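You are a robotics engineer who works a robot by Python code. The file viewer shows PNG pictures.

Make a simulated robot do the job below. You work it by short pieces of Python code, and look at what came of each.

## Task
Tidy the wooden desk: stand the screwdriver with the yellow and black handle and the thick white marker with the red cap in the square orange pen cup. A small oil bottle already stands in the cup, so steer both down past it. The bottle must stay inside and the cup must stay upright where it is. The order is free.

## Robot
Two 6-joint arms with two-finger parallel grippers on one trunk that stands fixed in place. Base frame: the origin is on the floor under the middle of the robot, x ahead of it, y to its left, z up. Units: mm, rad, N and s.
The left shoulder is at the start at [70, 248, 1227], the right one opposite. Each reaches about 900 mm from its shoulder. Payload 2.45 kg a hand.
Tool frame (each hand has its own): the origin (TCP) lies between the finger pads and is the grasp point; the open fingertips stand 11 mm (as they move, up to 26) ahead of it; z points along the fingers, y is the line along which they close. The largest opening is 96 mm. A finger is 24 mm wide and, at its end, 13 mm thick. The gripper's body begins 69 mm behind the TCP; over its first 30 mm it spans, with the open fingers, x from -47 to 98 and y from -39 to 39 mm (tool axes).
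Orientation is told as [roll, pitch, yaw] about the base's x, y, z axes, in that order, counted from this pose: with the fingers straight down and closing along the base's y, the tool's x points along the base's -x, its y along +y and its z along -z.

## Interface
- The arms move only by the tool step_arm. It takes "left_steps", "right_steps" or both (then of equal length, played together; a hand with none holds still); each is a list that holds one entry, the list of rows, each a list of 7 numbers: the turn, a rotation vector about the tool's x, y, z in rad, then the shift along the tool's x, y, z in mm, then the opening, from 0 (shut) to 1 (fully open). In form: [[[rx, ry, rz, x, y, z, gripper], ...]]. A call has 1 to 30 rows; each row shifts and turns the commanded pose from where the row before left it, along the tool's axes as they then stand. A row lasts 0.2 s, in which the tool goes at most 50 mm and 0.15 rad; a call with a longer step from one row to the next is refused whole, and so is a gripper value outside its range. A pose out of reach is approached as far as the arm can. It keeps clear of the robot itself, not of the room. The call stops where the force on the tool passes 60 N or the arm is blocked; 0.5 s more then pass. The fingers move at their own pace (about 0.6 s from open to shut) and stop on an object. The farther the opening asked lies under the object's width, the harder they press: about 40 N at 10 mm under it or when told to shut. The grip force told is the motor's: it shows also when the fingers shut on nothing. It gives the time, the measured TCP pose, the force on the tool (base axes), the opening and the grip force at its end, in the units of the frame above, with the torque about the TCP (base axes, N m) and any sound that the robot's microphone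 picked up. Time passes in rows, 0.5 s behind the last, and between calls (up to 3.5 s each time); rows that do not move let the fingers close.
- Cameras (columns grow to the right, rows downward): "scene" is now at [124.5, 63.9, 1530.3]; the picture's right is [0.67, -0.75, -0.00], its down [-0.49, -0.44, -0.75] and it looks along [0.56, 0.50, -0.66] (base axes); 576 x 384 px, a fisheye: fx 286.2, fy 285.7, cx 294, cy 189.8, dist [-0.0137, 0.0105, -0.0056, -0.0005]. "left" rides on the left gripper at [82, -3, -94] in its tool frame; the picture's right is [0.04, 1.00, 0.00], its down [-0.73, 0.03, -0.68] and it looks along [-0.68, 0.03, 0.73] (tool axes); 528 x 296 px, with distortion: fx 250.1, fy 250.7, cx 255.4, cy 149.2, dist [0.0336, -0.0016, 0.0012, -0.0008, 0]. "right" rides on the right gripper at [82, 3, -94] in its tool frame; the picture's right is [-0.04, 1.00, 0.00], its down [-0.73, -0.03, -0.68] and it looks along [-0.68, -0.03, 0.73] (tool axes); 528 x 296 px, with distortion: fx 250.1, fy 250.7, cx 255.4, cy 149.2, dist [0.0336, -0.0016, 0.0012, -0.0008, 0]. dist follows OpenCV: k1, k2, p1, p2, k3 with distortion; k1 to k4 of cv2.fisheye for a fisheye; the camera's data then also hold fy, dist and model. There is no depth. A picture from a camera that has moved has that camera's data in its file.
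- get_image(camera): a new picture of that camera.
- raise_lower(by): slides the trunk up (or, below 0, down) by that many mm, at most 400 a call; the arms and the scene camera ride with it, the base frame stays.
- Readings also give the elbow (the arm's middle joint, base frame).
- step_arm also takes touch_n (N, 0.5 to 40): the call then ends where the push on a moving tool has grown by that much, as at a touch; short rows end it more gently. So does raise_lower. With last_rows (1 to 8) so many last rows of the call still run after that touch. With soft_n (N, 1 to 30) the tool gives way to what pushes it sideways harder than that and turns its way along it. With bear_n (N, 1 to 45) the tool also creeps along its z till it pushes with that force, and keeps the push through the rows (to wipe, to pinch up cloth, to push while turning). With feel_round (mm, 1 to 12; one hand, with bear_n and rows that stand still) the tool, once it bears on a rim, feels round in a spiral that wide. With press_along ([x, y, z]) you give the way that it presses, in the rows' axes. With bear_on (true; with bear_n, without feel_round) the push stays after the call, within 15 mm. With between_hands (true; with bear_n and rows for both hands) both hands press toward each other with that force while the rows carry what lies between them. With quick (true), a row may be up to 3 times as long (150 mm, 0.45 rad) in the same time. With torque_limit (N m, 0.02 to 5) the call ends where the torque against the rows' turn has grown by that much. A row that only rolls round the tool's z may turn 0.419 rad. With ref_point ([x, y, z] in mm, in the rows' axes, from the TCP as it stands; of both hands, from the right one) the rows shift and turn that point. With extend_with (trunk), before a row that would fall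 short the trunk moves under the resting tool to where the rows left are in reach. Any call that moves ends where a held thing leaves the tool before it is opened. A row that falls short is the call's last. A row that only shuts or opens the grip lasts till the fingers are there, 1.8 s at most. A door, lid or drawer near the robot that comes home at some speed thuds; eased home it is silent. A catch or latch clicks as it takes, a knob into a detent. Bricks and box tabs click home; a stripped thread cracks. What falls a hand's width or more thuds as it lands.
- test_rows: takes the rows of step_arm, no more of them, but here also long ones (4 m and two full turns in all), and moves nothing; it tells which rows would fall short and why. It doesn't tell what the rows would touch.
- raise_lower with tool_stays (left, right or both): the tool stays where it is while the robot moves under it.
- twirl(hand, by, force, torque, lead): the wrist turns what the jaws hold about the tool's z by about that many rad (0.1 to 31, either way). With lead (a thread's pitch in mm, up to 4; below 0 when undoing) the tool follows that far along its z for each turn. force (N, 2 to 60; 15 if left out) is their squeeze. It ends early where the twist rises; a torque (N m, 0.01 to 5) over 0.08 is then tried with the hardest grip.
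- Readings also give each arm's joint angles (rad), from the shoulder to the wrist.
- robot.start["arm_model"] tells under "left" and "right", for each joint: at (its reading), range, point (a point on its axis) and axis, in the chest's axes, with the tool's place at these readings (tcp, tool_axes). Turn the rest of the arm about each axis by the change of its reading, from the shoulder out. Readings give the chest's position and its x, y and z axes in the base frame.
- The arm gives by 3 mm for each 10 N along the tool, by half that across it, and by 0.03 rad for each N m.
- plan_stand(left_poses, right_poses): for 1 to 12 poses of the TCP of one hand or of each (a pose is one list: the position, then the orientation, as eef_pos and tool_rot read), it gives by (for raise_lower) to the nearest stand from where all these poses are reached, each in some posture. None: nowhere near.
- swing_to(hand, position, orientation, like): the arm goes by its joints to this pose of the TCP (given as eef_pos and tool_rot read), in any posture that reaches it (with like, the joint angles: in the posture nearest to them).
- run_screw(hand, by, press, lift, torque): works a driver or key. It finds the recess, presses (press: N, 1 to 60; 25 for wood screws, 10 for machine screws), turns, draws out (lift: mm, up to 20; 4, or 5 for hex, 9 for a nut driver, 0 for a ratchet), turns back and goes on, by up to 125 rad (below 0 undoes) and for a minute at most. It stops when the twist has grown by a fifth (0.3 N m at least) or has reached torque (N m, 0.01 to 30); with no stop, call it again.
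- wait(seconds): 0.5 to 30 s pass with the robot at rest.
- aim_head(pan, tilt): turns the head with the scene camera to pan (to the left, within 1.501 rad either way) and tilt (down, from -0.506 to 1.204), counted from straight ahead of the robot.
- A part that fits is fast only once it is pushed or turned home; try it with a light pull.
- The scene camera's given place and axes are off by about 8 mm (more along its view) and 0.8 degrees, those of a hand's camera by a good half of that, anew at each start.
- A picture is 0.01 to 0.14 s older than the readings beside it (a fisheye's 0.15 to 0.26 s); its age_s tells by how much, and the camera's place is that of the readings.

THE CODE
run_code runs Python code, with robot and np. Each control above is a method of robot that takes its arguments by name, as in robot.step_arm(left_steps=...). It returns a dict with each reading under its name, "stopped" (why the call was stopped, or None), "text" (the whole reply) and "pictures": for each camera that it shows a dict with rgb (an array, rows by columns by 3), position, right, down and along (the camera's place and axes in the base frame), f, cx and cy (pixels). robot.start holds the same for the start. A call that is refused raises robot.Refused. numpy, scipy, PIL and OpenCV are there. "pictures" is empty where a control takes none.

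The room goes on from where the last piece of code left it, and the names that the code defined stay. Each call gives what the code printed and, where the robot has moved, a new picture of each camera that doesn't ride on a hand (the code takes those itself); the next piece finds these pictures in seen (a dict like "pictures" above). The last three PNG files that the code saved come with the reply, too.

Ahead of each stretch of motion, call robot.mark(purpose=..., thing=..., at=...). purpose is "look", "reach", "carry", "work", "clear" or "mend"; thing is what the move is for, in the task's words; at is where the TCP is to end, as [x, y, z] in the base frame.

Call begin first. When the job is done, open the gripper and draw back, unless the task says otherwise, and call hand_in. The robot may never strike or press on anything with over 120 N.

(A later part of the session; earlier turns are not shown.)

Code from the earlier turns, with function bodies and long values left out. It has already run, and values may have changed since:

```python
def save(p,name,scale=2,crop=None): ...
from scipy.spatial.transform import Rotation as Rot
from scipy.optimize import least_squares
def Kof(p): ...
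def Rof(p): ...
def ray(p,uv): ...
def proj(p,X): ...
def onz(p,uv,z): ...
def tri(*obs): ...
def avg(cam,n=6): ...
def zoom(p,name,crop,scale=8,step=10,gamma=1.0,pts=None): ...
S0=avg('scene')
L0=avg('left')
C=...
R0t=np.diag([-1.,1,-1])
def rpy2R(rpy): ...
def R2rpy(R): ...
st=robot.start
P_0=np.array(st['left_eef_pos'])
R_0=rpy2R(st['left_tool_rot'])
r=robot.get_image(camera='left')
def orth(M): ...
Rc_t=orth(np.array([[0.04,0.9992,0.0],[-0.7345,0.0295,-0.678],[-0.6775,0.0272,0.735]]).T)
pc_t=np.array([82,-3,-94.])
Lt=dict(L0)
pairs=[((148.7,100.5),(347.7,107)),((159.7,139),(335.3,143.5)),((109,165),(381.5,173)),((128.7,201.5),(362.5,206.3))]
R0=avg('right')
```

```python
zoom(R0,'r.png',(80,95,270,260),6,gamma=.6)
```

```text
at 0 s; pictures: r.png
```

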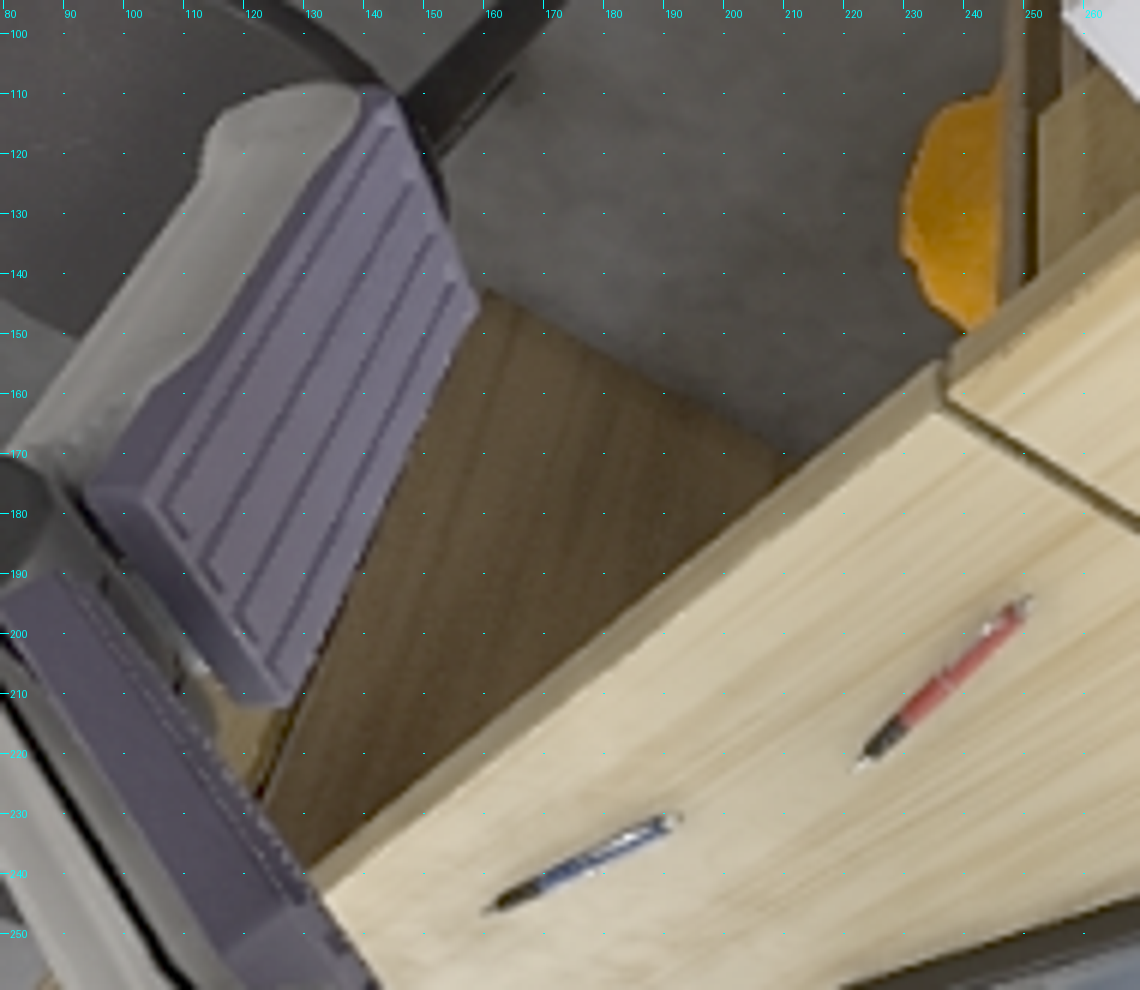

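```python
def corr(p,c):
    q=dict(p); R=orth(Rof(p)); q['position']=np.array(p['position'])+R@c[:3]; R2=R@Rot.from_rotvec(c[3:]).as_matrix(); q['right'],q['down'],q['along']=R2.T; return q
PR=np.array(st['right_eef_pos']);RR=rpy2R(st['right_tool_rot'])
Rt=dict(Lt); Rt['position']=np.array([82,3,-94.]); M=orth(np.array([[-0.04,0.9992,0.0],[-0.7345,-0.0295,-0.678],[-0.6775,-0.0272,0.735]]).T); Rt['right'],Rt['down'],Rt['along']=M.T
def cupc(c,zt):
    cx,cy,th,w,h=c; out={}
    for i,k in enumerate('ABCD'):
        a=th+np.pi+i*np.pi/2; xy=np.array([cx,cy])+w/2**.5*np.array([np.cos(a),np.sin(a)])
        out[k]=np.array([*xy,zt+h]); out[k+'b']=np.array([*xy,zt])
    return out
views={'S0':(S0,'s'),'L0':(L0,'l'),'R0':(R0,'r')}
obs=[]
for k,(a,b) in C.items(): obs+= [(k,'S0',a,.6),(k,'L0',b,.9)]
obs+=[('Db','L0',(305.5,131),1),
('p1','S0',(432.3,241.3),.6),('p1','L0',(59.5,249),1),('p1','R0',(447.5,132),.7),
('p2','S0',(478.3,241.3),.6),('p2','L0',(13,274.3),1),('p2','R0',(334.7,181.7),.7),
('p3','S0',(498.7,300.5),.6),('p3','R0',(256.3,96.7),.7),
('mat','S0',(353,210.3),.7),('mat','L0',(197.7,233.5),1),
('mat2','S0',(499.2,256.5),.7),('mat2','R0',(281.3,179.7),1),
('gap','S0',(514.5,277.3),.7),('gap','R0',(236.7,161.3),.7),
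('ph1','S0',(329.5,227),.8),('ph1','L0',(197.5,201),1.2),('ph2','S0',(347.3,223.3),.8),('ph2','L0',(183,217.7),1.2)]
free0={}
def solve(verbose=True):
    names=sorted({o[0] for o in obs}-set(cupc([0,0,0,1,1],0)))
    x0=[np.zeros(18),[770,530,530,0,78,118],[11.5,-33]]
    for n in names: x0.append(tri(*[(views[o[1]][0],o[2]) for o in obs if o[0]==n])[0])
    x0=np.concatenate(x0)
    def unpack(x):
        cs={'s':x[:6],'l':x[6:12],'r':x[12:18]}; P=cupc(x[19:24],x[18])
        for i,n in enumerate(names): P[n]=x[26+3*i:29+3*i]
        return cs,P
    def f(x):
        cs,P=unpack(x); V={k:corr(p,cs[c]) for k,(p,c) in views.items()}; r=[]
        for n,v,uv,s in obs: r+=list((proj(V[v],P[n])[0]-uv)/s)
        hw,zb=x[24:26]
        l=corr(Lt,cs['l']); rr=corr(Rt,cs['r'])
        T=[(hw,11),(-hw,11),(hw,zb),(-hw,zb)]
        for (tx,tz),(a,b),s in zip(T,pairs,(1,1,2,2)):
            r+=list((proj(l,[tx,-48,tz])[0]-a)/s)+list((proj(l,[tx,48,tz])[0]-b)/s)
        for (tx,tz),(a,b),s in zip(T,[((145.3,109.5),(342.5,103)),((159.5,146),(334,141.5)),((103.7,177),(377.5,170)),((127.5,212),(360.5,206))],(1,1,2,2)):
            r+=list((proj(rr,[tx,-48,tz])[0]-a)/s)+list((proj(rr,[tx,48,tz])[0]-b)/s)
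        r+=list((proj(V['S0'],P_0+R_0@[hw,48,11])[0]-(223.7,226))/.6)+list((proj(V['S0'],P_0+R_0@[-hw,48,11])[0]-(230,221.3))/.6)
        r+=list((proj(V['S0'],PR+RR@[hw,48,11])[0]-(519.3,287.7))/1.)+list((proj(V['S0'],PR+RR@[hw,-48,11])[0]-(546,304.7))/1.)
        r+=list(cs['s']/[5,5,8,.009,.009,.009])+list(cs['l']/[3,3,4,.005,.005,.005])+list(cs['r']/[3,3,4,.005,.005,.005])
        r+=[(P['mat'][2]-x[18]-2)/1.5,(P['mat2'][2]-x[18]-2)/1.5,(P['gap'][2]-x[18])/1.5,(P['p1'][2]-P['p2'][2])/1.5,(P['p1'][2]-P['p3'][2])/2,(P['mcap'][2]-x[18]-10)/2,(P['mj'][2]-x[18]-14)/4]
        return np.array(r)
    s=least_squares(f,x0,x_scale='jac',loss='soft_l1'); cs,P=unpack(s.x)
    sd=np.sqrt(np.diag(np.linalg.inv(s.jac.T@s.jac)))
    if verbose:
        print('cost',s.cost,len(s.fun),len(x0)); print(cs); print(s.x[18:26],sd[18:26])
        for k in P: print(k,P[k])
        print(s.fun.round(1))
    return cs,P,s.x
cs,PT,xx=solve()
```

```text
cost 19.400368406200293 147 65
{'s': array([-0.884,  2.156,  3.389, -0.01 , -0.001, -0.003]), 'l': array([2.42 , 3.292, 3.765, 0.008, 0.004, 0.004]), 'r': array([ 4.949,  0.801,  3.383, -0.002,  0.006,  0.   ])}
[758.426 532.002 529.418   0.01   77.591 127.654  11.755 -31.777] [2.958 1.82  0.942 0.009 0.878 1.772 0.227 0.548]
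A [477.14  528.862 886.08 ]
Ab [477.14  528.862 758.426]
B [532.558 474.556 886.08 ]
Bb [532.558 474.556 758.426]
C [586.864 529.975 886.08 ]
Cb [586.864 529.975 758.426]
D [531.445 584.28  886.08 ]
Db [531.445 584.28  758.426]
cap [541.35  538.8   861.524]
gap [ 948.639 -288.444  758.405]
hole [377.133 391.931 788.158]
mat [825.778 394.356 760.252]
mat2 [1004.675 -199.06   760.27 ]
mcap [692.293 693.825 768.733]
mj [649.121 686.271 772.104]
neck [466.11  364.743 768.908]
p1 [885.477  77.977 765.246]
p2 [1010.8    -89.16   765.607]
p3 [ 802.453 -245.177  765.466]
ph1 [695.852 409.413 767.129]
ph2 [755.655 373.184 764.042]
[-0.3  1.4 -0.3 -0.4  0.2  0.6  0.7  0.2 -0.  -0.6 -0.6  0.5  0.   0.1 -0.4  0.3  0.3 -0.1  0.1 -0.   0.3 -0.7  0.7 -0.7 -0.  -0.  -0.  -0.   0.2
 -0.2  0.  -0.1  0.4 -0.8 -0.  -0.4  0.2 -0.3  0.  -0.3 -0.2 -0.3 -0.2 -0.1  0.7 -0.  -0.3  0.3 -0.2  0.3  0.1  0.2  0.1  0.4  0.1 -1.   0.1  0.5
 -0.3  0.2 -0.1  0.1 -0.1  0.8  0.1  0.8  0.8 -0.1  0.3 -0.2  0.1 -0.   0.  -0.  -0.   0.4  0.1  0.3  0.   0.1  0.   0.1 -0.1  0.1  0.1 -0.1 -0.2
 -0.4  0.2 -0.2  0.6  0.3 -0.2 -0.6  0.7  2.  -1.1  1.6 -0.8  0.2  0.7  0.1 -0.4 -0.3  0.4 -1.1  1.2 -0.  -1.2 -0.4  1.5  0.8 -0.8  0.8 -0.6  0.
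 -0.3  0.2  0.2 -0.  -0.6 -1.3 -0.2  0.4  0.4 -1.1 -0.1 -0.3  0.8  1.1  0.9  1.5  0.8  0.8  1.6  0.3  0.8 -0.5  1.2  0.1 -0.1 -0.1 -0.  -0.2 -0.1
  0.2 -0.1]
at 0 s; pictures: none, as the robot has not moved
```

```python
Sc=corr(S0,cs['s']);Lc=corr(L0,cs['l']);ZT=xx[18]
m1=onz(Sc,(271.5,191.4),ZT+10);m0=onz(Sc,(250.3,208.7),ZT+9); print(m0,m1,np.linalg.norm(m1-m0),np.degrees(np.arctan2(*(m1-m0)[1::-1])))
s0=onz(Sc,(265.3,291.3),ZT+17);s1=onz(Sc,(324,262.5),ZT+6); print(s0,s1,np.linalg.norm(s1-s0),np.degrees(np.arctan2(*(s1-s0)[1::-1])))
AM=st['arm_model']['left']; chestP=np.array(st['chest position']); chestR=orth(np.array(st['chest axes']).T)
def fk(q,dz=0,pts=False):
    Rm=np.eye(3);t=np.zeros(3);js=[]
    for i in range(7):
        ax=np.array(AM['axis'][i]);p=np.array(AM['point'][i]); js.append(chestP+[0,0,dz]+chestR@(Rm@p+t))
        if not ax.any(): continue
        Ri=Rot.from_rotvec(ax/np.linalg.norm(ax)*(q[i]-AM['at'][i])).as_matrix()
        t=Rm@(p-Ri@p)+t; Rm=Rm@Ri
    P=chestP+[0,0,dz]+chestR@(Rm@np.array(AM['tcp'])+t); R=chestR@Rm@orth(np.array(AM['tool_axes']).T)
    return (P,R,js) if pts else (P,R)
idx=[0,1,3,4,5,6]; rg=np.array(AM['range'])[idx]
def ik(P,R,q0,dz=0):
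    def full(v): q=np.zeros(7);q[idx]=v;return q
    def f(v):
        p,r=fk(full(v),dz); return np.r_[p-P,200*Rot.from_matrix(r@R.T).as_rotvec()]
    s=least_squares(f,np.clip(np.array(q0)[idx],rg[:,0]+1e-4,rg[:,1]-1e-4),bounds=(rg[:,0],rg[:,1])); return full(s.x),np.linalg.norm(s.fun)
def ori(head,tilt):
    # tilt: fingers lean toward heading (camera on the trailing/lower side); negative tilt: camera on the upper side, fingers lean to heading+180
    return Rot.from_euler('z',head,degrees=True).as_matrix()@Rot.from_euler('y',-tilt,degrees=True).as_matrix()@R0t
q_0=np.array(st['left_joint angles']); print(fk(q_0))
print(ori(0,25))
for tl in (20,25,30):
  for dz in (0,-60,-120):
    print(tl,dz,ik(np.array([570,674,789.]),ori(9,tl),q_0,dz), ik(np.array([545,670,850.]),ori(9,tl),q_0,dz)[1])
for h in range(-180,180,30):
    print(h,ik(np.array([520,520,915.]),ori(h,-65),q_0))
```

```text
[571.602 685.39  767.426] [692.86  694.028 768.426] 121.56967282910202 4.074726247264068
[364.951 392.919 775.426] [567.034 333.314 764.426] 210.97786830472364 -16.433659900578697
(array([380.903, 497.157, 955.933]), array([[-1.   ,  0.   ,  0.001],
       [ 0.   ,  1.   ,  0.   ],
       [-0.001,  0.   , -1.   ]]))
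[[-0.906  0.     0.423]
 [ 0.     1.     0.   ]
 [-0.423  0.    -0.906]]
20 0 (array([ 2.967,  2.03 ,  0.   ,  1.474, -2.085, -0.729,  0.108]), np.float64(102.08437503316442)) 70.13472114387221
20 -60 (array([ 2.967,  1.898,  0.   ,  1.523, -1.974, -0.778,  0.152]), np.float64(90.37992969806973)) 60.42924919354933
20 -120 (array([ 2.967,  1.756,  0.   ,  1.557, -1.846, -0.813,  0.184]), np.float64(80.4068650063464)) 4.0929886691589283e-13
25 0 (array([ 2.967,  2.046,  0.   ,  1.466, -2.104, -0.675,  0.106]), np.float64(92.77779079530944)) 59.95770954500733
25 -60 (array([ 2.967,  1.916,  0.   ,  1.518, -2.   , -0.726,  0.155]), np.float64(80.58417581705605)) 49.93527972823378
25 -120 (array([ 2.967,  1.774,  0.   ,  1.555, -1.877, -0.763,  0.192]), np.float64(70.2721916188627)) 3.417838431062765e-13
30 0 (array([ 2.967,  2.064,  0.   ,  1.456, -2.123, -0.618,  0.104]), np.float64(83.99143972418518)) 50.19125705827525
30 -60 (array([ 2.967,  1.934,  0.   ,  1.512, -2.028, -0.672,  0.158]), np.float64(71.2353887696948)) 39.798388422305294
30 -120 (array([ 2.967,  1.793,  0.   ,  1.553, -1.912, -0.711,  0.201]), np.float64(60.53263266812675)) 3.235284670883432e-13
-180 (array([ 2.781,  1.952,  0.   ,  1.926, -2.862, -0.395, -2.211]), np.float64(10.583774995966078))
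-150 (array([ 1.944,  0.56 ,  0.   ,  2.055, -2.862, -1.312, -0.252]), np.float64(40.93995355964919))
-120 (array([ 1.907,  0.4  ,  0.   ,  1.966, -2.45 , -1.281, -0.051]), np.float64(3.804781070096733e-13))
-90 (array([ 1.859,  0.229,  0.   ,  1.665, -1.709, -1.165, -0.214]), np.float64(5.81876300497522e-13))
-60 (array([ 1.74 ,  0.219,  0.   ,  1.226, -1.115, -1.362, -0.484]), np.float64(3.787100312866013e-13))
-30 (array([ 1.491,  0.278,  0.   ,  0.579, -0.72 , -1.807, -0.637]), np.float64(1.3984249880178442e-13))
0 (array([ 1.429,  0.383,  0.   ,  0.367, -0.388, -2.007, -0.429]), np.float64(33.06284618718154))
30 (array([ 1.476,  0.527,  0.   ,  0.425,  0.024, -2.007, -0.03 ]), np.float64(51.663623647626544))
60 (array([ 2.967,  1.815,  0.   ,  1.501, -0.876, -1.404,  1.104]), np.float64(167.00177427771084))
90 (array([ 2.967,  1.883,  0.   ,  1.451, -0.767, -1.215,  1.336]), np.float64(105.46852299742065))
120 (array([ 2.967,  1.94 ,  0.   ,  1.457, -0.744, -0.969,  1.547]), np.float64(41.628533534924884))
150 (array([ 2.826,  1.898,  0.   ,  1.634, -0.741, -0.452,  1.798]), np.float64(3.4913649321372914e-13))
at 0 s; pictures: none, as the robot has not moved
```

```python
rng=np.random.default_rng(0)
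def allik(P,R,dz=0,n=14):
    out=[]
    for i in range(n):
        q=np.zeros(7);q[idx]=rng.uniform(rg[:,0],rg[:,1]); q[0]=rng.uniform(1.5,2.9); q[1]=rng.uniform(0,1.6);q,e=ik(np.array(P,float),R,q,dz)
        if e<.5 and not any(np.abs(q-o).max()<.05 for o in out): out.append(q)
    return out
for tl in (20,30):
    print('marker',tl,allik([578,686,789],ori(4,tl)))
    print('sd',tl,allik([400,382,795],ori(-16,tl)))
for h in range(-180,180,30):
    print(h,allik([520,520,915.],ori(h,-62),n=8))
```

```text
marker 20 [array([ 1.515,  0.767,  0.   ,  0.747, -2.645,  0.566,  2.058]), array([ 1.515,  0.767,  0.   ,  0.746,  0.496, -0.567, -1.084])]
sd 20 [array([ 1.892,  0.728,  0.   ,  2.147, -0.159,  0.53 , -0.856])]
marker 30 [array([ 1.561,  0.814,  0.   ,  0.9  , -2.184,  0.435,  1.56 ]), array([ 1.561,  0.814,  0.   ,  0.9  ,  0.958, -0.435, -1.581])]
sd 30 [array([ 1.838,  0.81 ,  0.   ,  2.171, -0.419,  0.709, -0.735]), array([ 1.837,  0.809,  0.   ,  2.171,  2.722, -0.71 ,  2.407])]
-180 [array([ 2.195,  1.248,  0.   ,  1.956,  2.41 , -0.678, -0.603]), array([2.733, 1.893, 0.   , 1.955, 0.188, 0.416, 1.075]), array([ 2.195,  1.248,  0.   ,  1.955, -0.732,  0.677,  2.538])]
-150 [array([ 2.005,  0.806,  0.   ,  2.078, -0.055,  1.232,  2.778])]
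-120 [array([ 1.937,  0.419,  0.   ,  1.973, -2.451, -1.225, -0.08 ])]
-90 [array([1.885, 0.245, 0.   , 1.681, 1.435, 1.12 , 2.91 ]), array([ 1.884,  0.245,  0.   ,  1.68 , -1.707, -1.12 , -0.231])]
-60 [array([ 1.768,  0.231,  0.   ,  1.255, -1.104, -1.317, -0.488]), array([1.768, 0.231, 0.   , 1.256, 2.037, 1.317, 2.654])]
-30 [array([ 1.543,  0.288,  0.   ,  0.664, -0.702, -1.738, -0.607]), array([1.544, 0.288, 0.   , 0.665, 2.44 , 1.738, 2.535])]
0 []
30 []
60 []
90 [array([ 1.493,  0.774,  0.   ,  0.594, -2.401,  1.801, -2.545]), array([ 1.492,  0.774,  0.   ,  0.593,  0.741, -1.801,  0.597])]
120 [array([ 1.871,  0.996,  0.   ,  1.215,  0.781, -1.189,  0.625]), array([ 1.872,  0.996,  0.   ,  1.215, -2.361,  1.188, -2.516])]
150 [array([ 2.18 ,  1.262,  0.   ,  1.65 , -2.048,  0.565, -2.737]), array([ 2.833,  1.88 ,  0.   ,  1.649, -0.871, -0.459,  1.938]), array([ 2.18 ,  1.261,  0.   ,  1.649,  1.094, -0.565,  0.404])]
at 0 s; pictures: none, as the robot has not moved
```

```python
from scipy.spatial.transform import Slerp
from math import comb
cur={'P':P_0.copy(),'R':R_0.copy(),'g':1.0,'q':q_0.copy()}
def upd(r):
    cur['P']=np.array(r['left_eef_pos']);cur['R']=rpy2R(r['left_tool_rot']);cur['q']=np.array(r['left_joint angles']);cur['r']=r
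    print('stopped',r['stopped'],'| t',r['t'],'P',cur['P'],'rpy',r['left_tool_rot'],'F',r['left_contact_force'],'T',r['left_wrist_torque'],'w',r['left_gripper_width'],r['left_finger_force'],'q',cur['q'],'chest',r['chest position'])
def rows_of(poses,P=None,R=None):
    P=cur['P'] if P is None else P;R=cur['R'] if R is None else R;rows=[]
    for p,r,g in poses:
        rows.append([*map(float,Rot.from_matrix(R.T@r).as_rotvec()),*map(float,R.T@(np.array(p)-P)),float(g)]);P=np.array(p);R=r
    return rows
def ease(n,a=.25):
    t=np.linspace(0,1,1001); v=np.minimum(1,np.minimum(t,1-t)/a+.08); s=np.cumsum(v); s=(s-s[0])/(s[-1]-s[0]); return np.interp(np.arange(1,n+1)/n,t,s)
def bez(cp,s):
    n=len(cp)-1; return sum(comb(n,i)*s**i*(1-s)**(n-i)*np.array(c,float) for i,c in enumerate(cp))
def path(cps,R1,g1,n,rs=(0,1),gs=(0,1),P=None,R=None,g=None):
    P=cur['P'] if P is None else P;R=cur['R'] if R is None else R;g=cur['g'] if g is None else g
    sl=Slerp([0,1],Rot.from_matrix([R,R1])); cl=lambda s,ab:float(np.clip((s-ab[0])/(ab[1]-ab[0]),0,1))
    return [(bez([P]+list(cps),s),sl(cl(s,rs)).as_matrix(),g+(g1-g)*cl(s,gs)) for s in ease(n)]
def check(poses,test=True):
    q=cur['q'].copy()
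    rows=np.array(rows_of(poses)); print('max rot',np.linalg.norm(rows[:,:3],axis=1).max(),'max step',np.linalg.norm(rows[:,3:6],axis=1).max())
    for p,r,g in poses:
        q,e=ik(p,r,q); print(np.round(p),q.round(2),round(e,1),round(g,2))
    if test: print(robot.test_rows(left_steps=[rows.tolist()])['text'])
def go(poses,**kw):
    r=robot.step_arm(left_steps=[rows_of(poses)],**kw); cur['g']=poses[-1][2]; upd(r); return r
Rg=ori(4,27)
ps=path([[450,560,960],[500,680,935],[552,684,838]],Rg,.5,14)
cur['q']=q_0+[-.2,-.2,0,0,0,0,0]
check(ps)
```

```text
max rot 0.043237913323485144 max step 27.435616564012513
[388. 503. 954.] [ 2.82  1.43  0.    2.06 -1.61 -1.22  0.52] 0.0 0.99
[397. 512. 955.] [ 2.81  1.42  0.    2.02 -1.6  -1.18  0.49] 0.0 0.97
[410. 528. 955.] [ 2.79  1.39  0.    1.97 -1.58 -1.12  0.45] 0.0 0.93
[427. 548. 953.] [ 2.75  1.36  0.    1.89 -1.55 -1.04  0.39] 0.0 0.89
[443. 570. 949.] [ 2.7   1.33  0.    1.81 -1.5  -0.94  0.32] 0.0 0.84
[458. 592. 943.] [ 2.62  1.28  0.    1.73 -1.43 -0.83  0.24] 0.0 0.8
[473. 613. 935.] [ 2.53  1.23  0.    1.64 -1.33 -0.71  0.15] 0.0 0.75
[488. 633. 924.] [ 2.42  1.18  0.    1.55 -1.17 -0.59  0.02] 0.0 0.7
[502. 651. 910.] [ 2.31  1.13  0.    1.45 -0.96 -0.47 -0.15] 0.0 0.66
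[517. 665. 894.] [ 2.18  1.07  0.    1.36 -0.65 -0.38 -0.4 ] 0.0 0.61
[531. 676. 874.] [ 2.05  1.02  0.    1.27 -0.23 -0.33 -0.75] 0.0 0.57
[542. 682. 856.] [ 1.94  0.97  0.    1.19  0.15 -0.31 -1.05] 0.0 0.53
[549. 684. 844.] [ 1.86  0.94  0.    1.15  0.38 -0.32 -1.23] 0.0 0.51
[552. 684. 838.] [ 1.83  0.93  0.    1.13  0.48 -0.33 -1.31] 0.0 0.5
every row is in reach
at 0 s; pictures: scene
```

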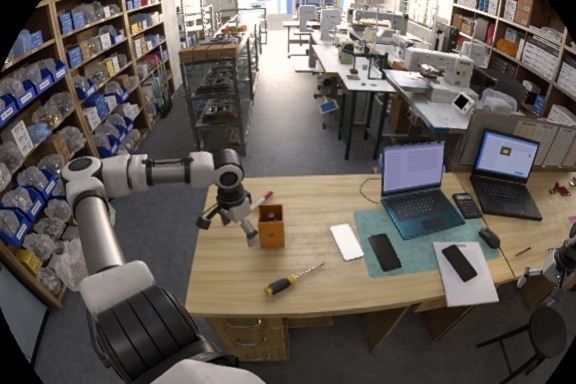

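```python
robot.mark(purpose='reach',thing='thick white marker with the red cap',at=[570,685,789])
r=go(ps); print(r['text'])
L1=avg('left');S1=avg('scene');P_1,R_1=cur['P'].copy(),cur['R'].copy()
print(R_1.T@(L1['position']-P_1)); print((R_1.T@Rof(L1)).T, S1['position'])
save(L1,'l.png',2.5); zoom(S1,'s.png',(185,140,300,260),8,gamma=.8)
```

```text
stopped None | t 4.0 P [548.8 684.2 839.3] rpy [0.0, -0.473, 0.069] F [-0.1, -1.0, 0.4] T [-0.01, 0.03, 0.02] w 48.1 0.1 q [ 1.878  0.955  0.     1.175  0.419 -0.295 -1.286] chest [5.6, 2.5, 1227.7]
t: 4.0
left_eef_pos: [548.8, 684.2, 839.3]
left_tool_rot: [0.0, -0.473, 0.069]
left_contact_force: [-0.1, -1.0, 0.4]
left_wrist_torque: [-0.01, 0.03, 0.02]
left_gripper_width: 48.1
left_finger_force: 0.1
left_joint angles: [1.878, 0.955, 0.0, 1.175, 0.419, -0.295, -1.286]
left_elbow: [288.7, 554.9, 1263.3]
right_eef_pos: [679.1, -248.7, 1010.3]
right_tool_rot: [-0.002, 0.003, 0.001]
right_contact_force: [1.6, -0.1, -0.2]
right_wrist_torque: [-0.01, 0.01, -0.02]
right_gripper_width: 95.8
right_finger_force: 0.1
right_joint angles: [2.094, 0.002, 0.0, 1.19, -0.002, -0.901, -0.002]
right_elbow: [413.1, -247.0, 1387.1]
left joints allow a turn about the tool's z of: [1.745, -4.189]
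trunk travel left (down, up): [-711.0, 129.0]
chest position: [5.6, 2.5, 1227.7]
chest axes: [[1.0, 0.0, -0.0041], [0.0, 1.0, -0.0018], [0.0041, 0.0018, 1.0]]
head pan, tilt: [0.728, 0.714]
[ 81.402  -2.281 -93.218]
[[ 0.04   0.999 -0.001]
 [-0.734  0.029 -0.679]
 [-0.678  0.027  0.735]] [ 125.3   64.2 1530.3]
at 4 s; pictures: scene, l.png, s.png
```

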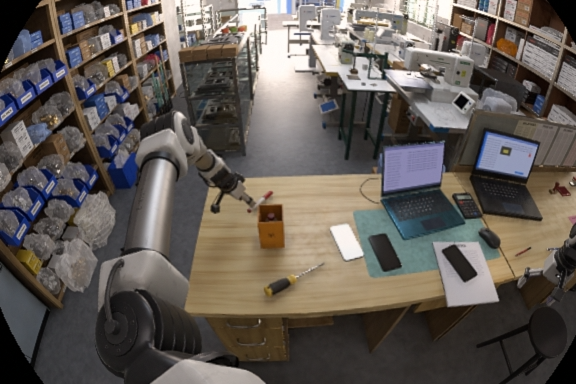

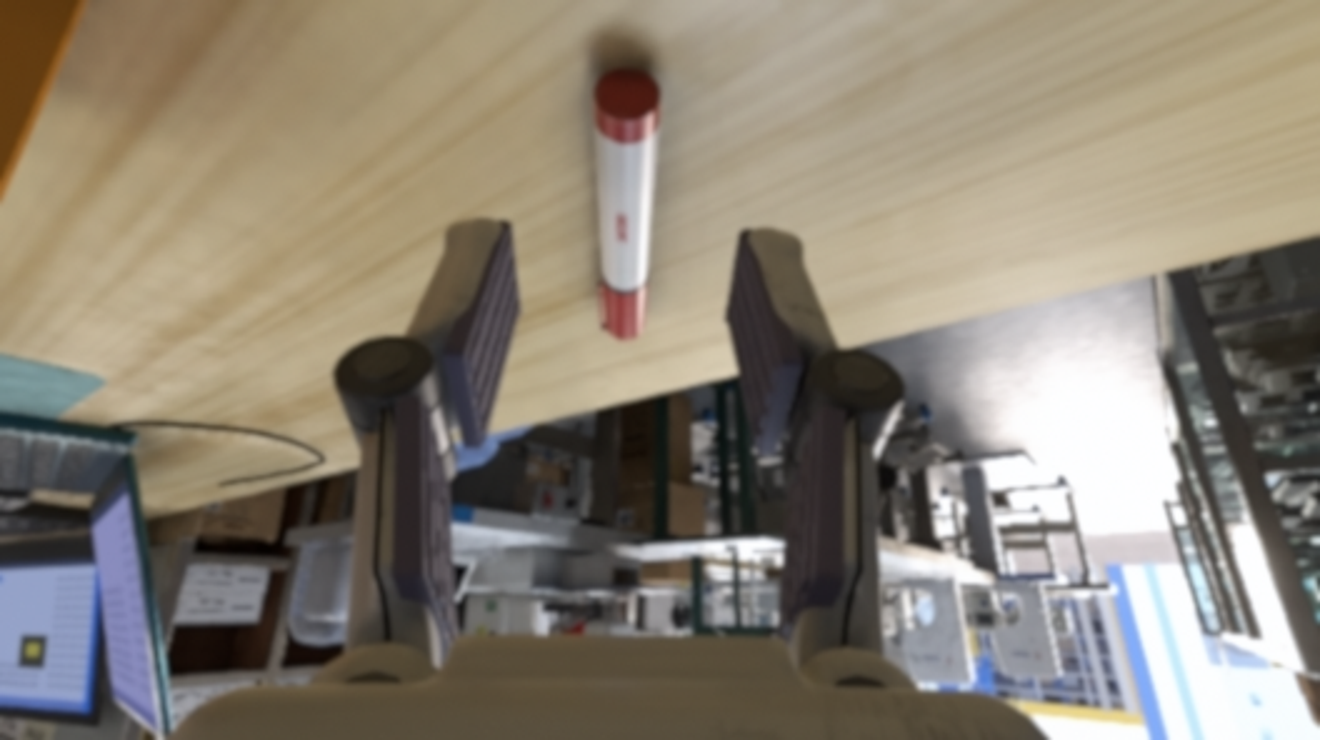

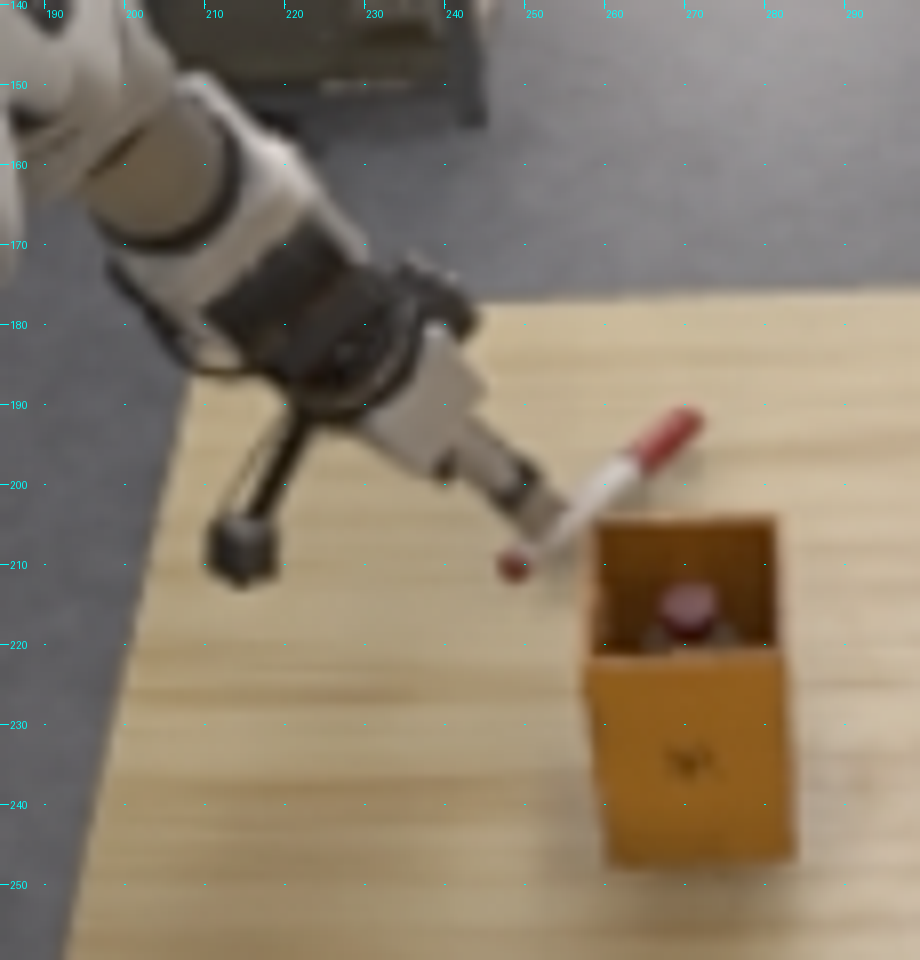

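```python
zoom(L1,'l.png',(170,10,330,190),6,gamma=.7); zoom(L1,'l2.png',(0,120,150,220),7,gamma=.8)
for w,(a,b) in ((24,((204.5,89),(297,92))),(24,((208.5,123),(290,125)))):
    l=corr(Lt,cs['l'])
    for uv,y in ((a,-w),(b,w)):
        o,d=ray(l,uv); print(o+d*(y-o[1])/d[1])
```

```text
[ 10.413 -24.     26.323]
[13.738 24.    20.459]
[-12.368 -24.     27.185]
[-9.932 24.    24.253]
at 4 s; pictures: l.png, l2.png
```

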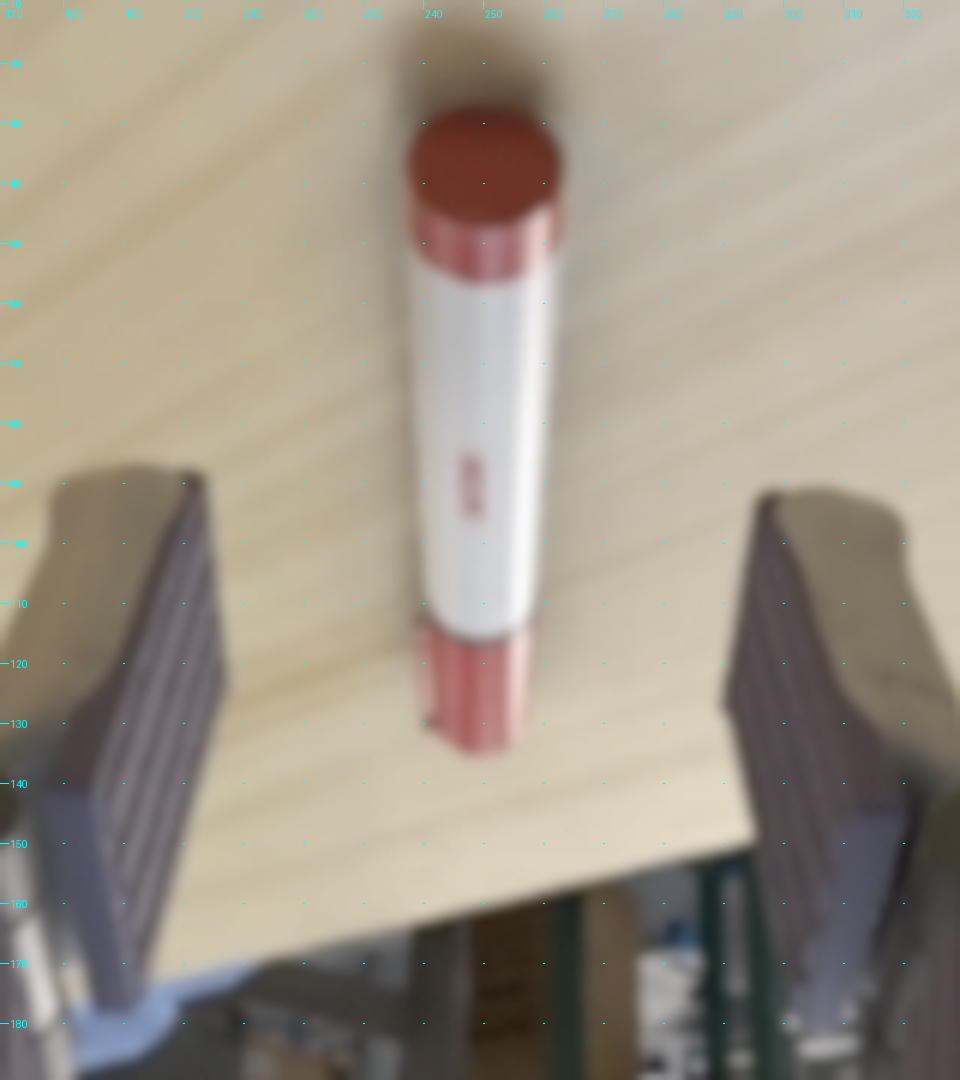

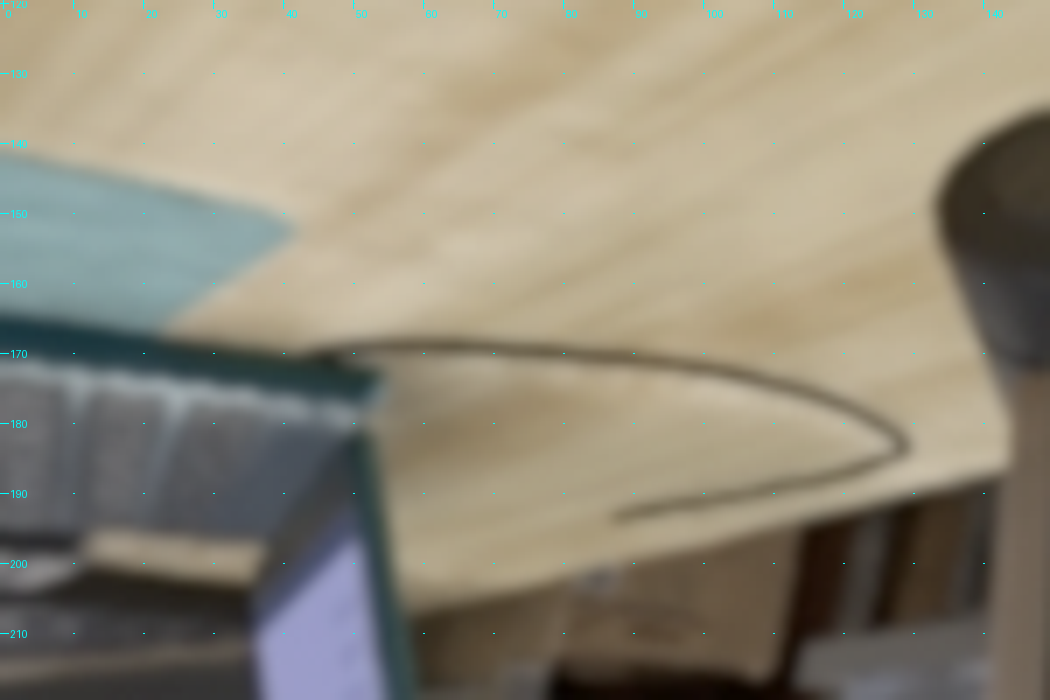

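```python
views.update({'L1':(L1,'l'),'S1':(S1,'s')})
obs+=[('mat','L1',(42,152.3),1),('mend','L1',(250.3,37),.6),('mend','S1',(248,210.8),.6),('mcap','L1',(248.7,131.3),1.2)]
for k,uv in (('A',(257.4,221.6)),('B',(282.7,221)),('C',(282,203.8)),('D',(257.9,204.4)),('Ab',(260.5,247.8)),('Bb',(283.8,247.2))): obs.append((k,'S1',uv,.7))
extra=[lambda P,x:[(P['mend'][2]-x[18]-8.5)/1.]]
def solve(verbose=True):
    names=sorted({o[0] for o in obs}-set(cupc([0,0,0,1,1],0))); vn=list(views)
    x0=[np.zeros(18),[760,532,529,0,78,127],[11.5,-33]]
    for n in names: x0.append(tri(*[(views[o[1]][0],o[2]) for o in obs if o[0]==n])[0])
    x0.append(np.zeros(6*len(vn))); x0=np.concatenate(x0); o0=26+3*len(names)
    def unpack(x):
        cs={'s':x[:6],'l':x[6:12],'r':x[12:18]}; P=cupc(x[19:24],x[18])
        for i,n in enumerate(names): P[n]=x[26+3*i:29+3*i]
        V={k:corr(views[k][0],cs[views[k][1]]+x[o0+6*i:o0+6*i+6]) for i,k in enumerate(vn)}
        return cs,P,V
    def f(x):
        cs,P,V=unpack(x); r=[]
        for n,v,uv,s in obs: r+=list((proj(V[v],P[n])[0]-uv)/s)
        hw,zb=x[24:26]
        l=corr(Lt,cs['l']); rr=corr(Rt,cs['r'])
        T=[(hw,11),(-hw,11),(hw,zb),(-hw,zb)]
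        for (tx,tz),(a,b),s in zip(T,pairs,(1,1,2,2)):
            r+=list((proj(l,[tx,-48,tz])[0]-a)/s)+list((proj(l,[tx,48,tz])[0]-b)/s)
        for (tx,tz),(a,b),s in zip(T,[((145.3,109.5),(342.5,103)),((159.5,146),(334,141.5)),((103.7,177),(377.5,170)),((127.5,212),(360.5,206))],(1,1,2,2)):
            r+=list((proj(rr,[tx,-48,tz])[0]-a)/s)+list((proj(rr,[tx,48,tz])[0]-b)/s)
        r+=list((proj(V['S0'],P_0+R_0@[hw,48,11])[0]-(223.7,226))/.6)+list((proj(V['S0'],P_0+R_0@[-hw,48,11])[0]-(230,221.3))/.6)
        r+=list((proj(V['S0'],PR+RR@[hw,48,11])[0]-(519.3,287.7))/1.)+list((proj(V['S0'],PR+RR@[hw,-48,11])[0]-(546,304.7))/1.)
        r+=list(cs['s']/[5,5,8,.009,.009,.009])+list(cs['l']/[3,3,4,.005,.005,.005])+list(cs['r']/[3,3,4,.005,.005,.005])
        r+=[(P['mat'][2]-x[18]-2)/1.5,(P['mat2'][2]-x[18]-2)/1.5,(P['gap'][2]-x[18])/1.5,(P['p1'][2]-P['p2'][2])/1.5,(P['p1'][2]-P['p3'][2])/2,(P['mcap'][2]-x[18]-9.5)/1.5,(P['mj'][2]-x[18]-14)/4]
        for e in extra: r+=e(P,x)
        r+=list((x[o0:].reshape(-1,6)/[.8,.8,.8,.002,.002,.002]).ravel())
        return np.array(r)
    s=least_squares(f,x0,x_scale='jac',loss='soft_l1',max_nfev=40); cs,P,V=unpack(s.x)
    sd=np.sqrt(np.diag(np.linalg.inv(s.jac.T@s.jac)))
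    print('cost',s.cost,len(s.fun),len(x0)); print(cs); print(s.x[18:26],sd[18:26])
    for k in P: print(k,P[k])
    print([(o[0],o[1],(s.fun[2*i:2*i+2]*o[3]).round(1)) for i,o in enumerate(obs) if np.abs(s.fun[2*i:2*i+2]).max()>1])
    return cs,P,s.x,V
cs,PT,xx,V=solve()
print('diam',26/250*((PT['mend']-V['L1']['position'])@V['L1']['along']))
```

```text
cost 21.138393253652396 198 98
{'s': array([-1.049,  4.42 ,  2.494, -0.006, -0.001, -0.004]), 'l': array([2.473, 3.046, 3.698, 0.006, 0.004, 0.004]), 'r': array([ 5.024,  0.747,  3.385, -0.003,  0.006,  0.   ])}
[758.416 532.374 530.014   0.009  77.58  127.819  11.768 -31.764] [1.979 1.528 0.992 0.009 0.768 1.325 0.227 0.548]
A [477.519 529.531 886.235]
Ab [477.519 529.531 758.416]
B [532.857 475.159 886.235]
Bb [532.857 475.159 758.416]
C [587.229 530.498 886.235]
Cb [587.229 530.498 758.416]
D [531.891 584.869 886.235]
Db [531.891 584.869 758.416]
cap [541.886 539.448 861.507]
gap [ 950.058 -288.346  758.396]
hole [377.5   392.269 787.585]
mat [829.853 396.117 760.042]
mat2 [1006.382 -198.808  760.267]
mcap [694.197 695.207 768.561]
mend [559.815 685.088 766.847]
mj [650.194 687.49  772.108]
neck [466.68  365.103 768.494]
p1 [886.418  78.385 765.754]
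p2 [1011.938  -88.854  766.15 ]
p3 [ 803.123 -244.92   765.947]
ph1 [696.754 409.99  767.293]
ph2 [756.653 373.751 764.315]
[('A', 'S0', array([-0.2,  0.8])), ('mat', 'L0', array([0.9, 1.2])), ('A', 'S1', array([-0.2,  0.8]))]
diam 16.217931765647744
at 4 s; pictures: none, as the robot has not moved
```

```python
Rg=ori(4.3,27)
robot.mark(purpose='reach',thing='thick white marker with the red cap',at=[566,685.5,788.5])
ps=path([[560,685,815],[566,685.5,788.5]],Rg,.36,7)
r=go(ps)
L2=avg('left');P_2,R_2=cur['P'].copy(),cur['R'].copy()
L2c=corr(L2,cs['l'])
zoom(L2,'l.png',(170,50,330,220),6,gamma=.7,pts=proj(L2c,[PT['mend'],PT['mcap']])); print(proj(L2c,[PT['mend'],PT['mcap'],PT['mat']]))
save(L2,'l2.png',2)
```

```text
stopped None | t 5.9 P [566.  686.  788.5] rpy [-0.001, -0.471, 0.077] F [-1.4, -0.3, 2.2] T [0.03, 0.05, 0.02] w 34.3 0.2 q [ 1.618  0.836  0.     0.97   0.82  -0.398 -1.494] chest [3.8, 0.6, 1226.8]
[[251.296  89.521]
 [248.114 169.132]
 [ 18.022 181.837]]
at 6 s; pictures: scene, l.png, l2.png
```

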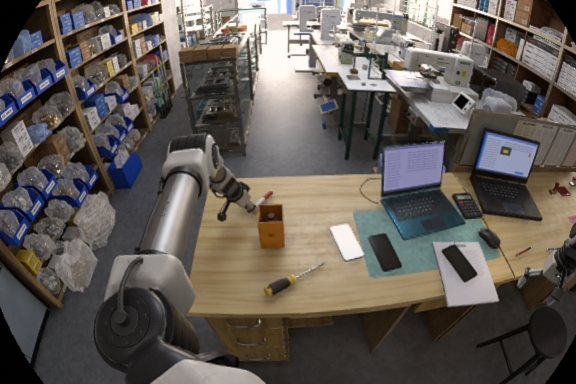

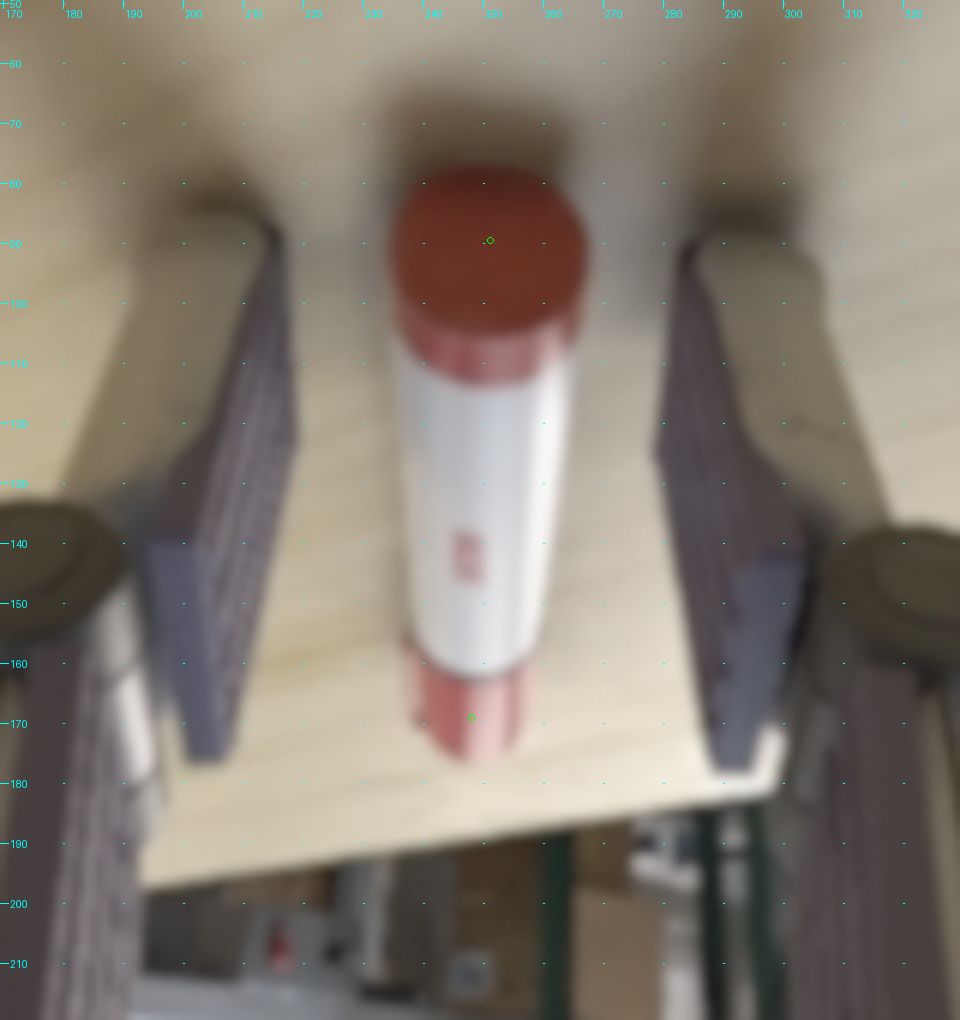

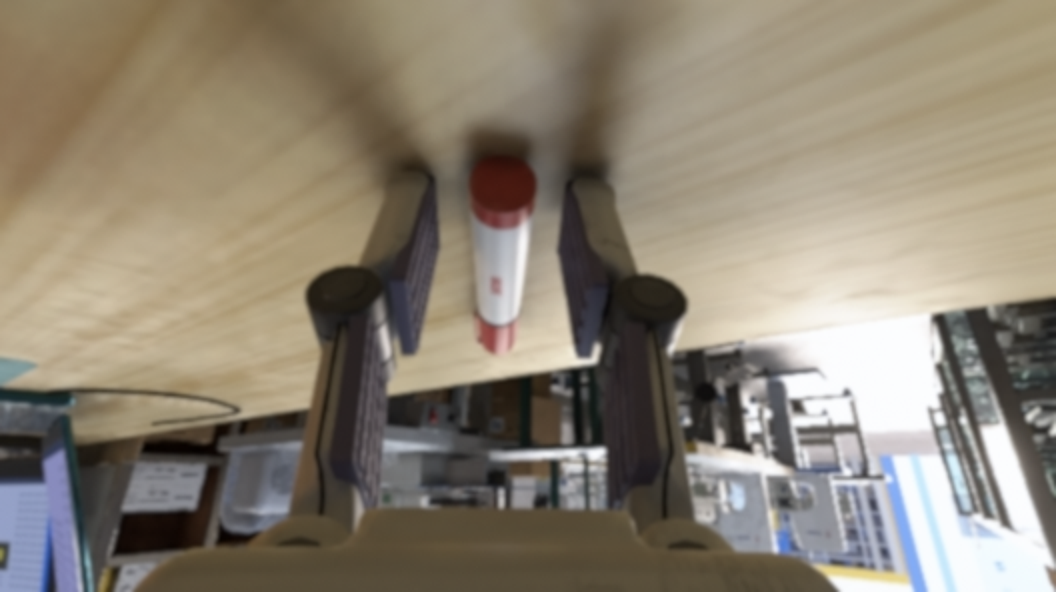

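```python
r=go([(cur['P'],cur['R'],0.0)])
L3=avg('left'); zoom(L3,'l.png',(170,50,330,220),5,gamma=.7)
views['L2']=(L2,'l'); obs+=[('mend','L2',(250.8,91),.6),('mcap','L2',(248.3,168.7),1.),('mat','L2',(18.3,182.5),1.5)]
cs,PT,xx,V=solve()
m_top=R_2.T@(PT['mend']-P_2); m_bot=R_2.T@(PT['mcap']-P_2); print(m_top,m_bot)
Rh=ori(125,-63); Ph=np.array([532,503,908])-Rh@m_bot; print(Ph)
ps=path([[566,686,900],[560,650,1045],Ph],Rh,0,30,rs=(.1,1))
check(ps)
for p,R,g in ps: print((p+R@m_bot).round(),(p+R@[98,0,-75]).round())
```

```text
stopped None | t 6.9 P [566.  686.3 788.7] rpy [0.001, -0.469, 0.077] F [-0.1, 1.1, 3.8] T [0.0, 0.0, 0.03] w 16.6 39.6 q [ 1.62   0.838  0.     0.972  0.812 -0.396 -1.487] chest [4.1, 0.7, 1226.8]
cost 21.553187419957773 210 104
{'s': array([-1.157,  4.684,  2.432, -0.006, -0.001, -0.004]), 'l': array([2.479, 2.948, 3.698, 0.005, 0.004, 0.004]), 'r': array([ 4.981,  0.716,  3.379, -0.003,  0.006,  0.001])}
[758.732 532.335 529.985   0.009  77.578 127.639  11.772 -31.749] [1.56  1.454 0.938 0.009 0.756 1.191 0.227 0.548]
A [477.481 529.5   886.371]
Ab [477.481 529.5   758.732]
B [532.82  475.132 886.371]
Bb [532.82  475.132 758.732]
C [587.188 530.471 886.371]
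Cb [587.188 530.471 758.732]
D [531.85  584.839 886.371]
Db [531.85  584.839 758.732]
cap [541.881 539.429 861.635]
gap [ 949.911 -288.2    758.713]
hole [377.57  392.3   787.595]
mat [830.028 396.184 760.459]
mat2 [1006.252 -198.705  760.582]
mcap [694.428 695.347 768.404]
mend [559.851 684.967 767.341]
mj [650.139 687.378 772.42 ]
neck [466.744 365.131 768.564]
p1 [886.363  78.395 766.047]
p2 [1011.815  -88.802  766.467]
p3 [ 803.053 -244.822  766.231]
ph1 [696.758 409.99  767.529]
ph2 [756.639 373.751 764.587]
[('A', 'S0', array([-0.2,  0.8])), ('mat', 'L0', array([0.9, 1.3])), ('A', 'S1', array([-0.2,  0.8]))]
[15.136 -0.541 16.037] [-105.627   -0.484   76.34 ]
[ 520.095  519.16  1036.772]
max rot 0.11392203235899602 max step 15.047961564747162
[566. 686. 791.] [ 1.6   0.83  0.    0.93  0.8  -0.42 -1.45] 0.0 0.0
[566. 686. 795.] [ 1.61  0.83  0.    0.95  0.78 -0.41 -1.44] 0.0 0.0
[566. 686. 801.] [ 1.64  0.84  0.    0.96  0.74 -0.4  -1.43] 0.0 0.0
[566. 686. 809.] [ 1.67  0.85  0.    0.99  0.7  -0.39 -1.4 ] 0.0 0.0
[566. 685. 819.] [ 1.71  0.87  0.    1.02  0.63 -0.38 -1.36] 0.0 0.0
[566. 684. 831.] [ 1.75  0.88  0.    1.02  0.5  -0.41 -1.2 ] 0.0 0.0
[565. 683. 845.] [ 1.78  0.88  0.    1.    0.36 -0.49 -0.98] 0.0 0.0
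[565. 681. 860.] [ 1.81  0.89  0.    0.97  0.28 -0.58 -0.8 ] 0.0 0.0
[564. 679. 874.] [ 1.83  0.89  0.    0.94  0.23 -0.67 -0.66] 0.0 0.0
[564. 676. 889.] [ 1.85  0.89  0.    0.91  0.2  -0.77 -0.54] 0.0 0.0
[563. 672. 904.] [ 1.86  0.89  0.    0.87  0.19 -0.86 -0.42] 0.0 0.0
[562. 668. 918.] [ 1.87  0.9   0.    0.84  0.19 -0.95 -0.32] 0.0 0.0
[561. 663. 932.] [ 1.88  0.9   0.    0.81  0.21 -1.03 -0.22] 0.0 0.0
[560. 658. 945.] [ 1.89  0.9   0.    0.78  0.22 -1.11 -0.12] 0.0 0.0
[558. 652. 958.] [ 1.9   0.91  0.    0.77  0.24 -1.18 -0.03] 0.0 0.0
[556. 645. 970.] [ 1.92  0.91  0.    0.77  0.26 -1.23  0.07] 0.0 0.0
[554. 637. 981.] [ 1.95  0.92  0.    0.78  0.27 -1.27  0.16] 0.0 0.0
[552. 629. 992.] [ 1.98  0.94  0.    0.81  0.28 -1.29  0.26] 0.0 0.0
[ 550.  620. 1002.] [ 2.02  0.95  0.    0.85  0.29 -1.3   0.36] 0.0 0.0
[ 547.  610. 1010.] [ 2.07  0.98  0.    0.9   0.3  -1.3   0.45] 0.0 0.0
[ 544.  599. 1018.] [ 2.12  1.    0.    0.97  0.3  -1.28  0.55] 0.0 0.0
[ 540.  588. 1024.] [ 2.18  1.03  0.    1.04  0.3  -1.25  0.64] 0.0 0.0
[ 537.  575. 1030.] [ 2.24  1.07  0.    1.12  0.29 -1.21  0.74] 0.0 0.0
[ 533.  563. 1033.] [ 2.3   1.11  0.    1.2   0.28 -1.15  0.84] 0.0 0.0
[ 530.  551. 1036.] [ 2.36  1.15  0.    1.27  0.26 -1.1   0.92] 0.0 0.0
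[ 527.  541. 1037.] [ 2.41  1.19  0.    1.33  0.24 -1.05  0.99] 0.0 0.0
[ 524.  533. 1037.] [ 2.45  1.23  0.    1.39  0.22 -1.    1.06] 0.0 0.0
[ 522.  526. 1037.] [ 2.49  1.26  0.    1.42  0.19 -0.97  1.11] 0.0 0.0
[ 521.  522. 1037.] [ 2.51  1.28  0.    1.45  0.17 -0.94  1.15] 0.0 0.0
[ 520.  519. 1037.] [ 2.53  1.29  0.    1.46  0.16 -0.93  1.17] 0.0 0.0
every row is in reach
[694. 696. 770.] [445. 677. 813.]
[694. 696. 774.] [445. 677. 817.]
[694. 696. 780.] [445. 677. 823.]
[694. 695. 788.] [445. 676. 831.]
[694. 695. 798.] [445. 676. 841.]
[693. 698. 807.] [446. 671. 856.]
[691. 704. 816.] [447. 664. 876.]
[687. 709. 824.] [450. 655. 896.]
[683. 712. 832.] [453. 648. 918.]
[678. 714. 840.] [457. 640. 939.]
[672. 715. 847.] [461. 633. 960.]
[666. 714. 854.] [465. 626. 981.]
[659. 712. 860.] [ 469.  619. 1002.]
[651. 707. 866.] [ 474.  613. 1022.]
[643. 702. 872.] [ 479.  607. 1041.]
[634. 694. 877.] [ 484.  601. 1059.]
[625. 684. 882.] [ 488.  595. 1077.]
[615. 673. 887.] [ 493.  590. 1093.]
[606. 660. 891.] [ 497.  585. 1107.]
[596. 646. 895.] [ 500.  580. 1120.]
[586. 629. 898.] [ 503.  574. 1132.]
[576. 611. 901.] [ 506.  569. 1141.]
[567. 591. 904.] [ 508.  563. 1149.]
[558. 571. 906.] [ 509.  558. 1154.]
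[550. 553. 907.] [ 509.  553. 1157.]
[544. 537. 908.] [ 509.  548. 1159.]
[539. 524. 908.] [ 509.  544. 1159.]
[536. 514. 908.] [ 508.  541. 1159.]
[533. 507. 908.] [ 508.  539. 1158.]
[532. 503. 908.] [ 507.  537. 1158.]
at 7 s; pictures: scene, l.png
```

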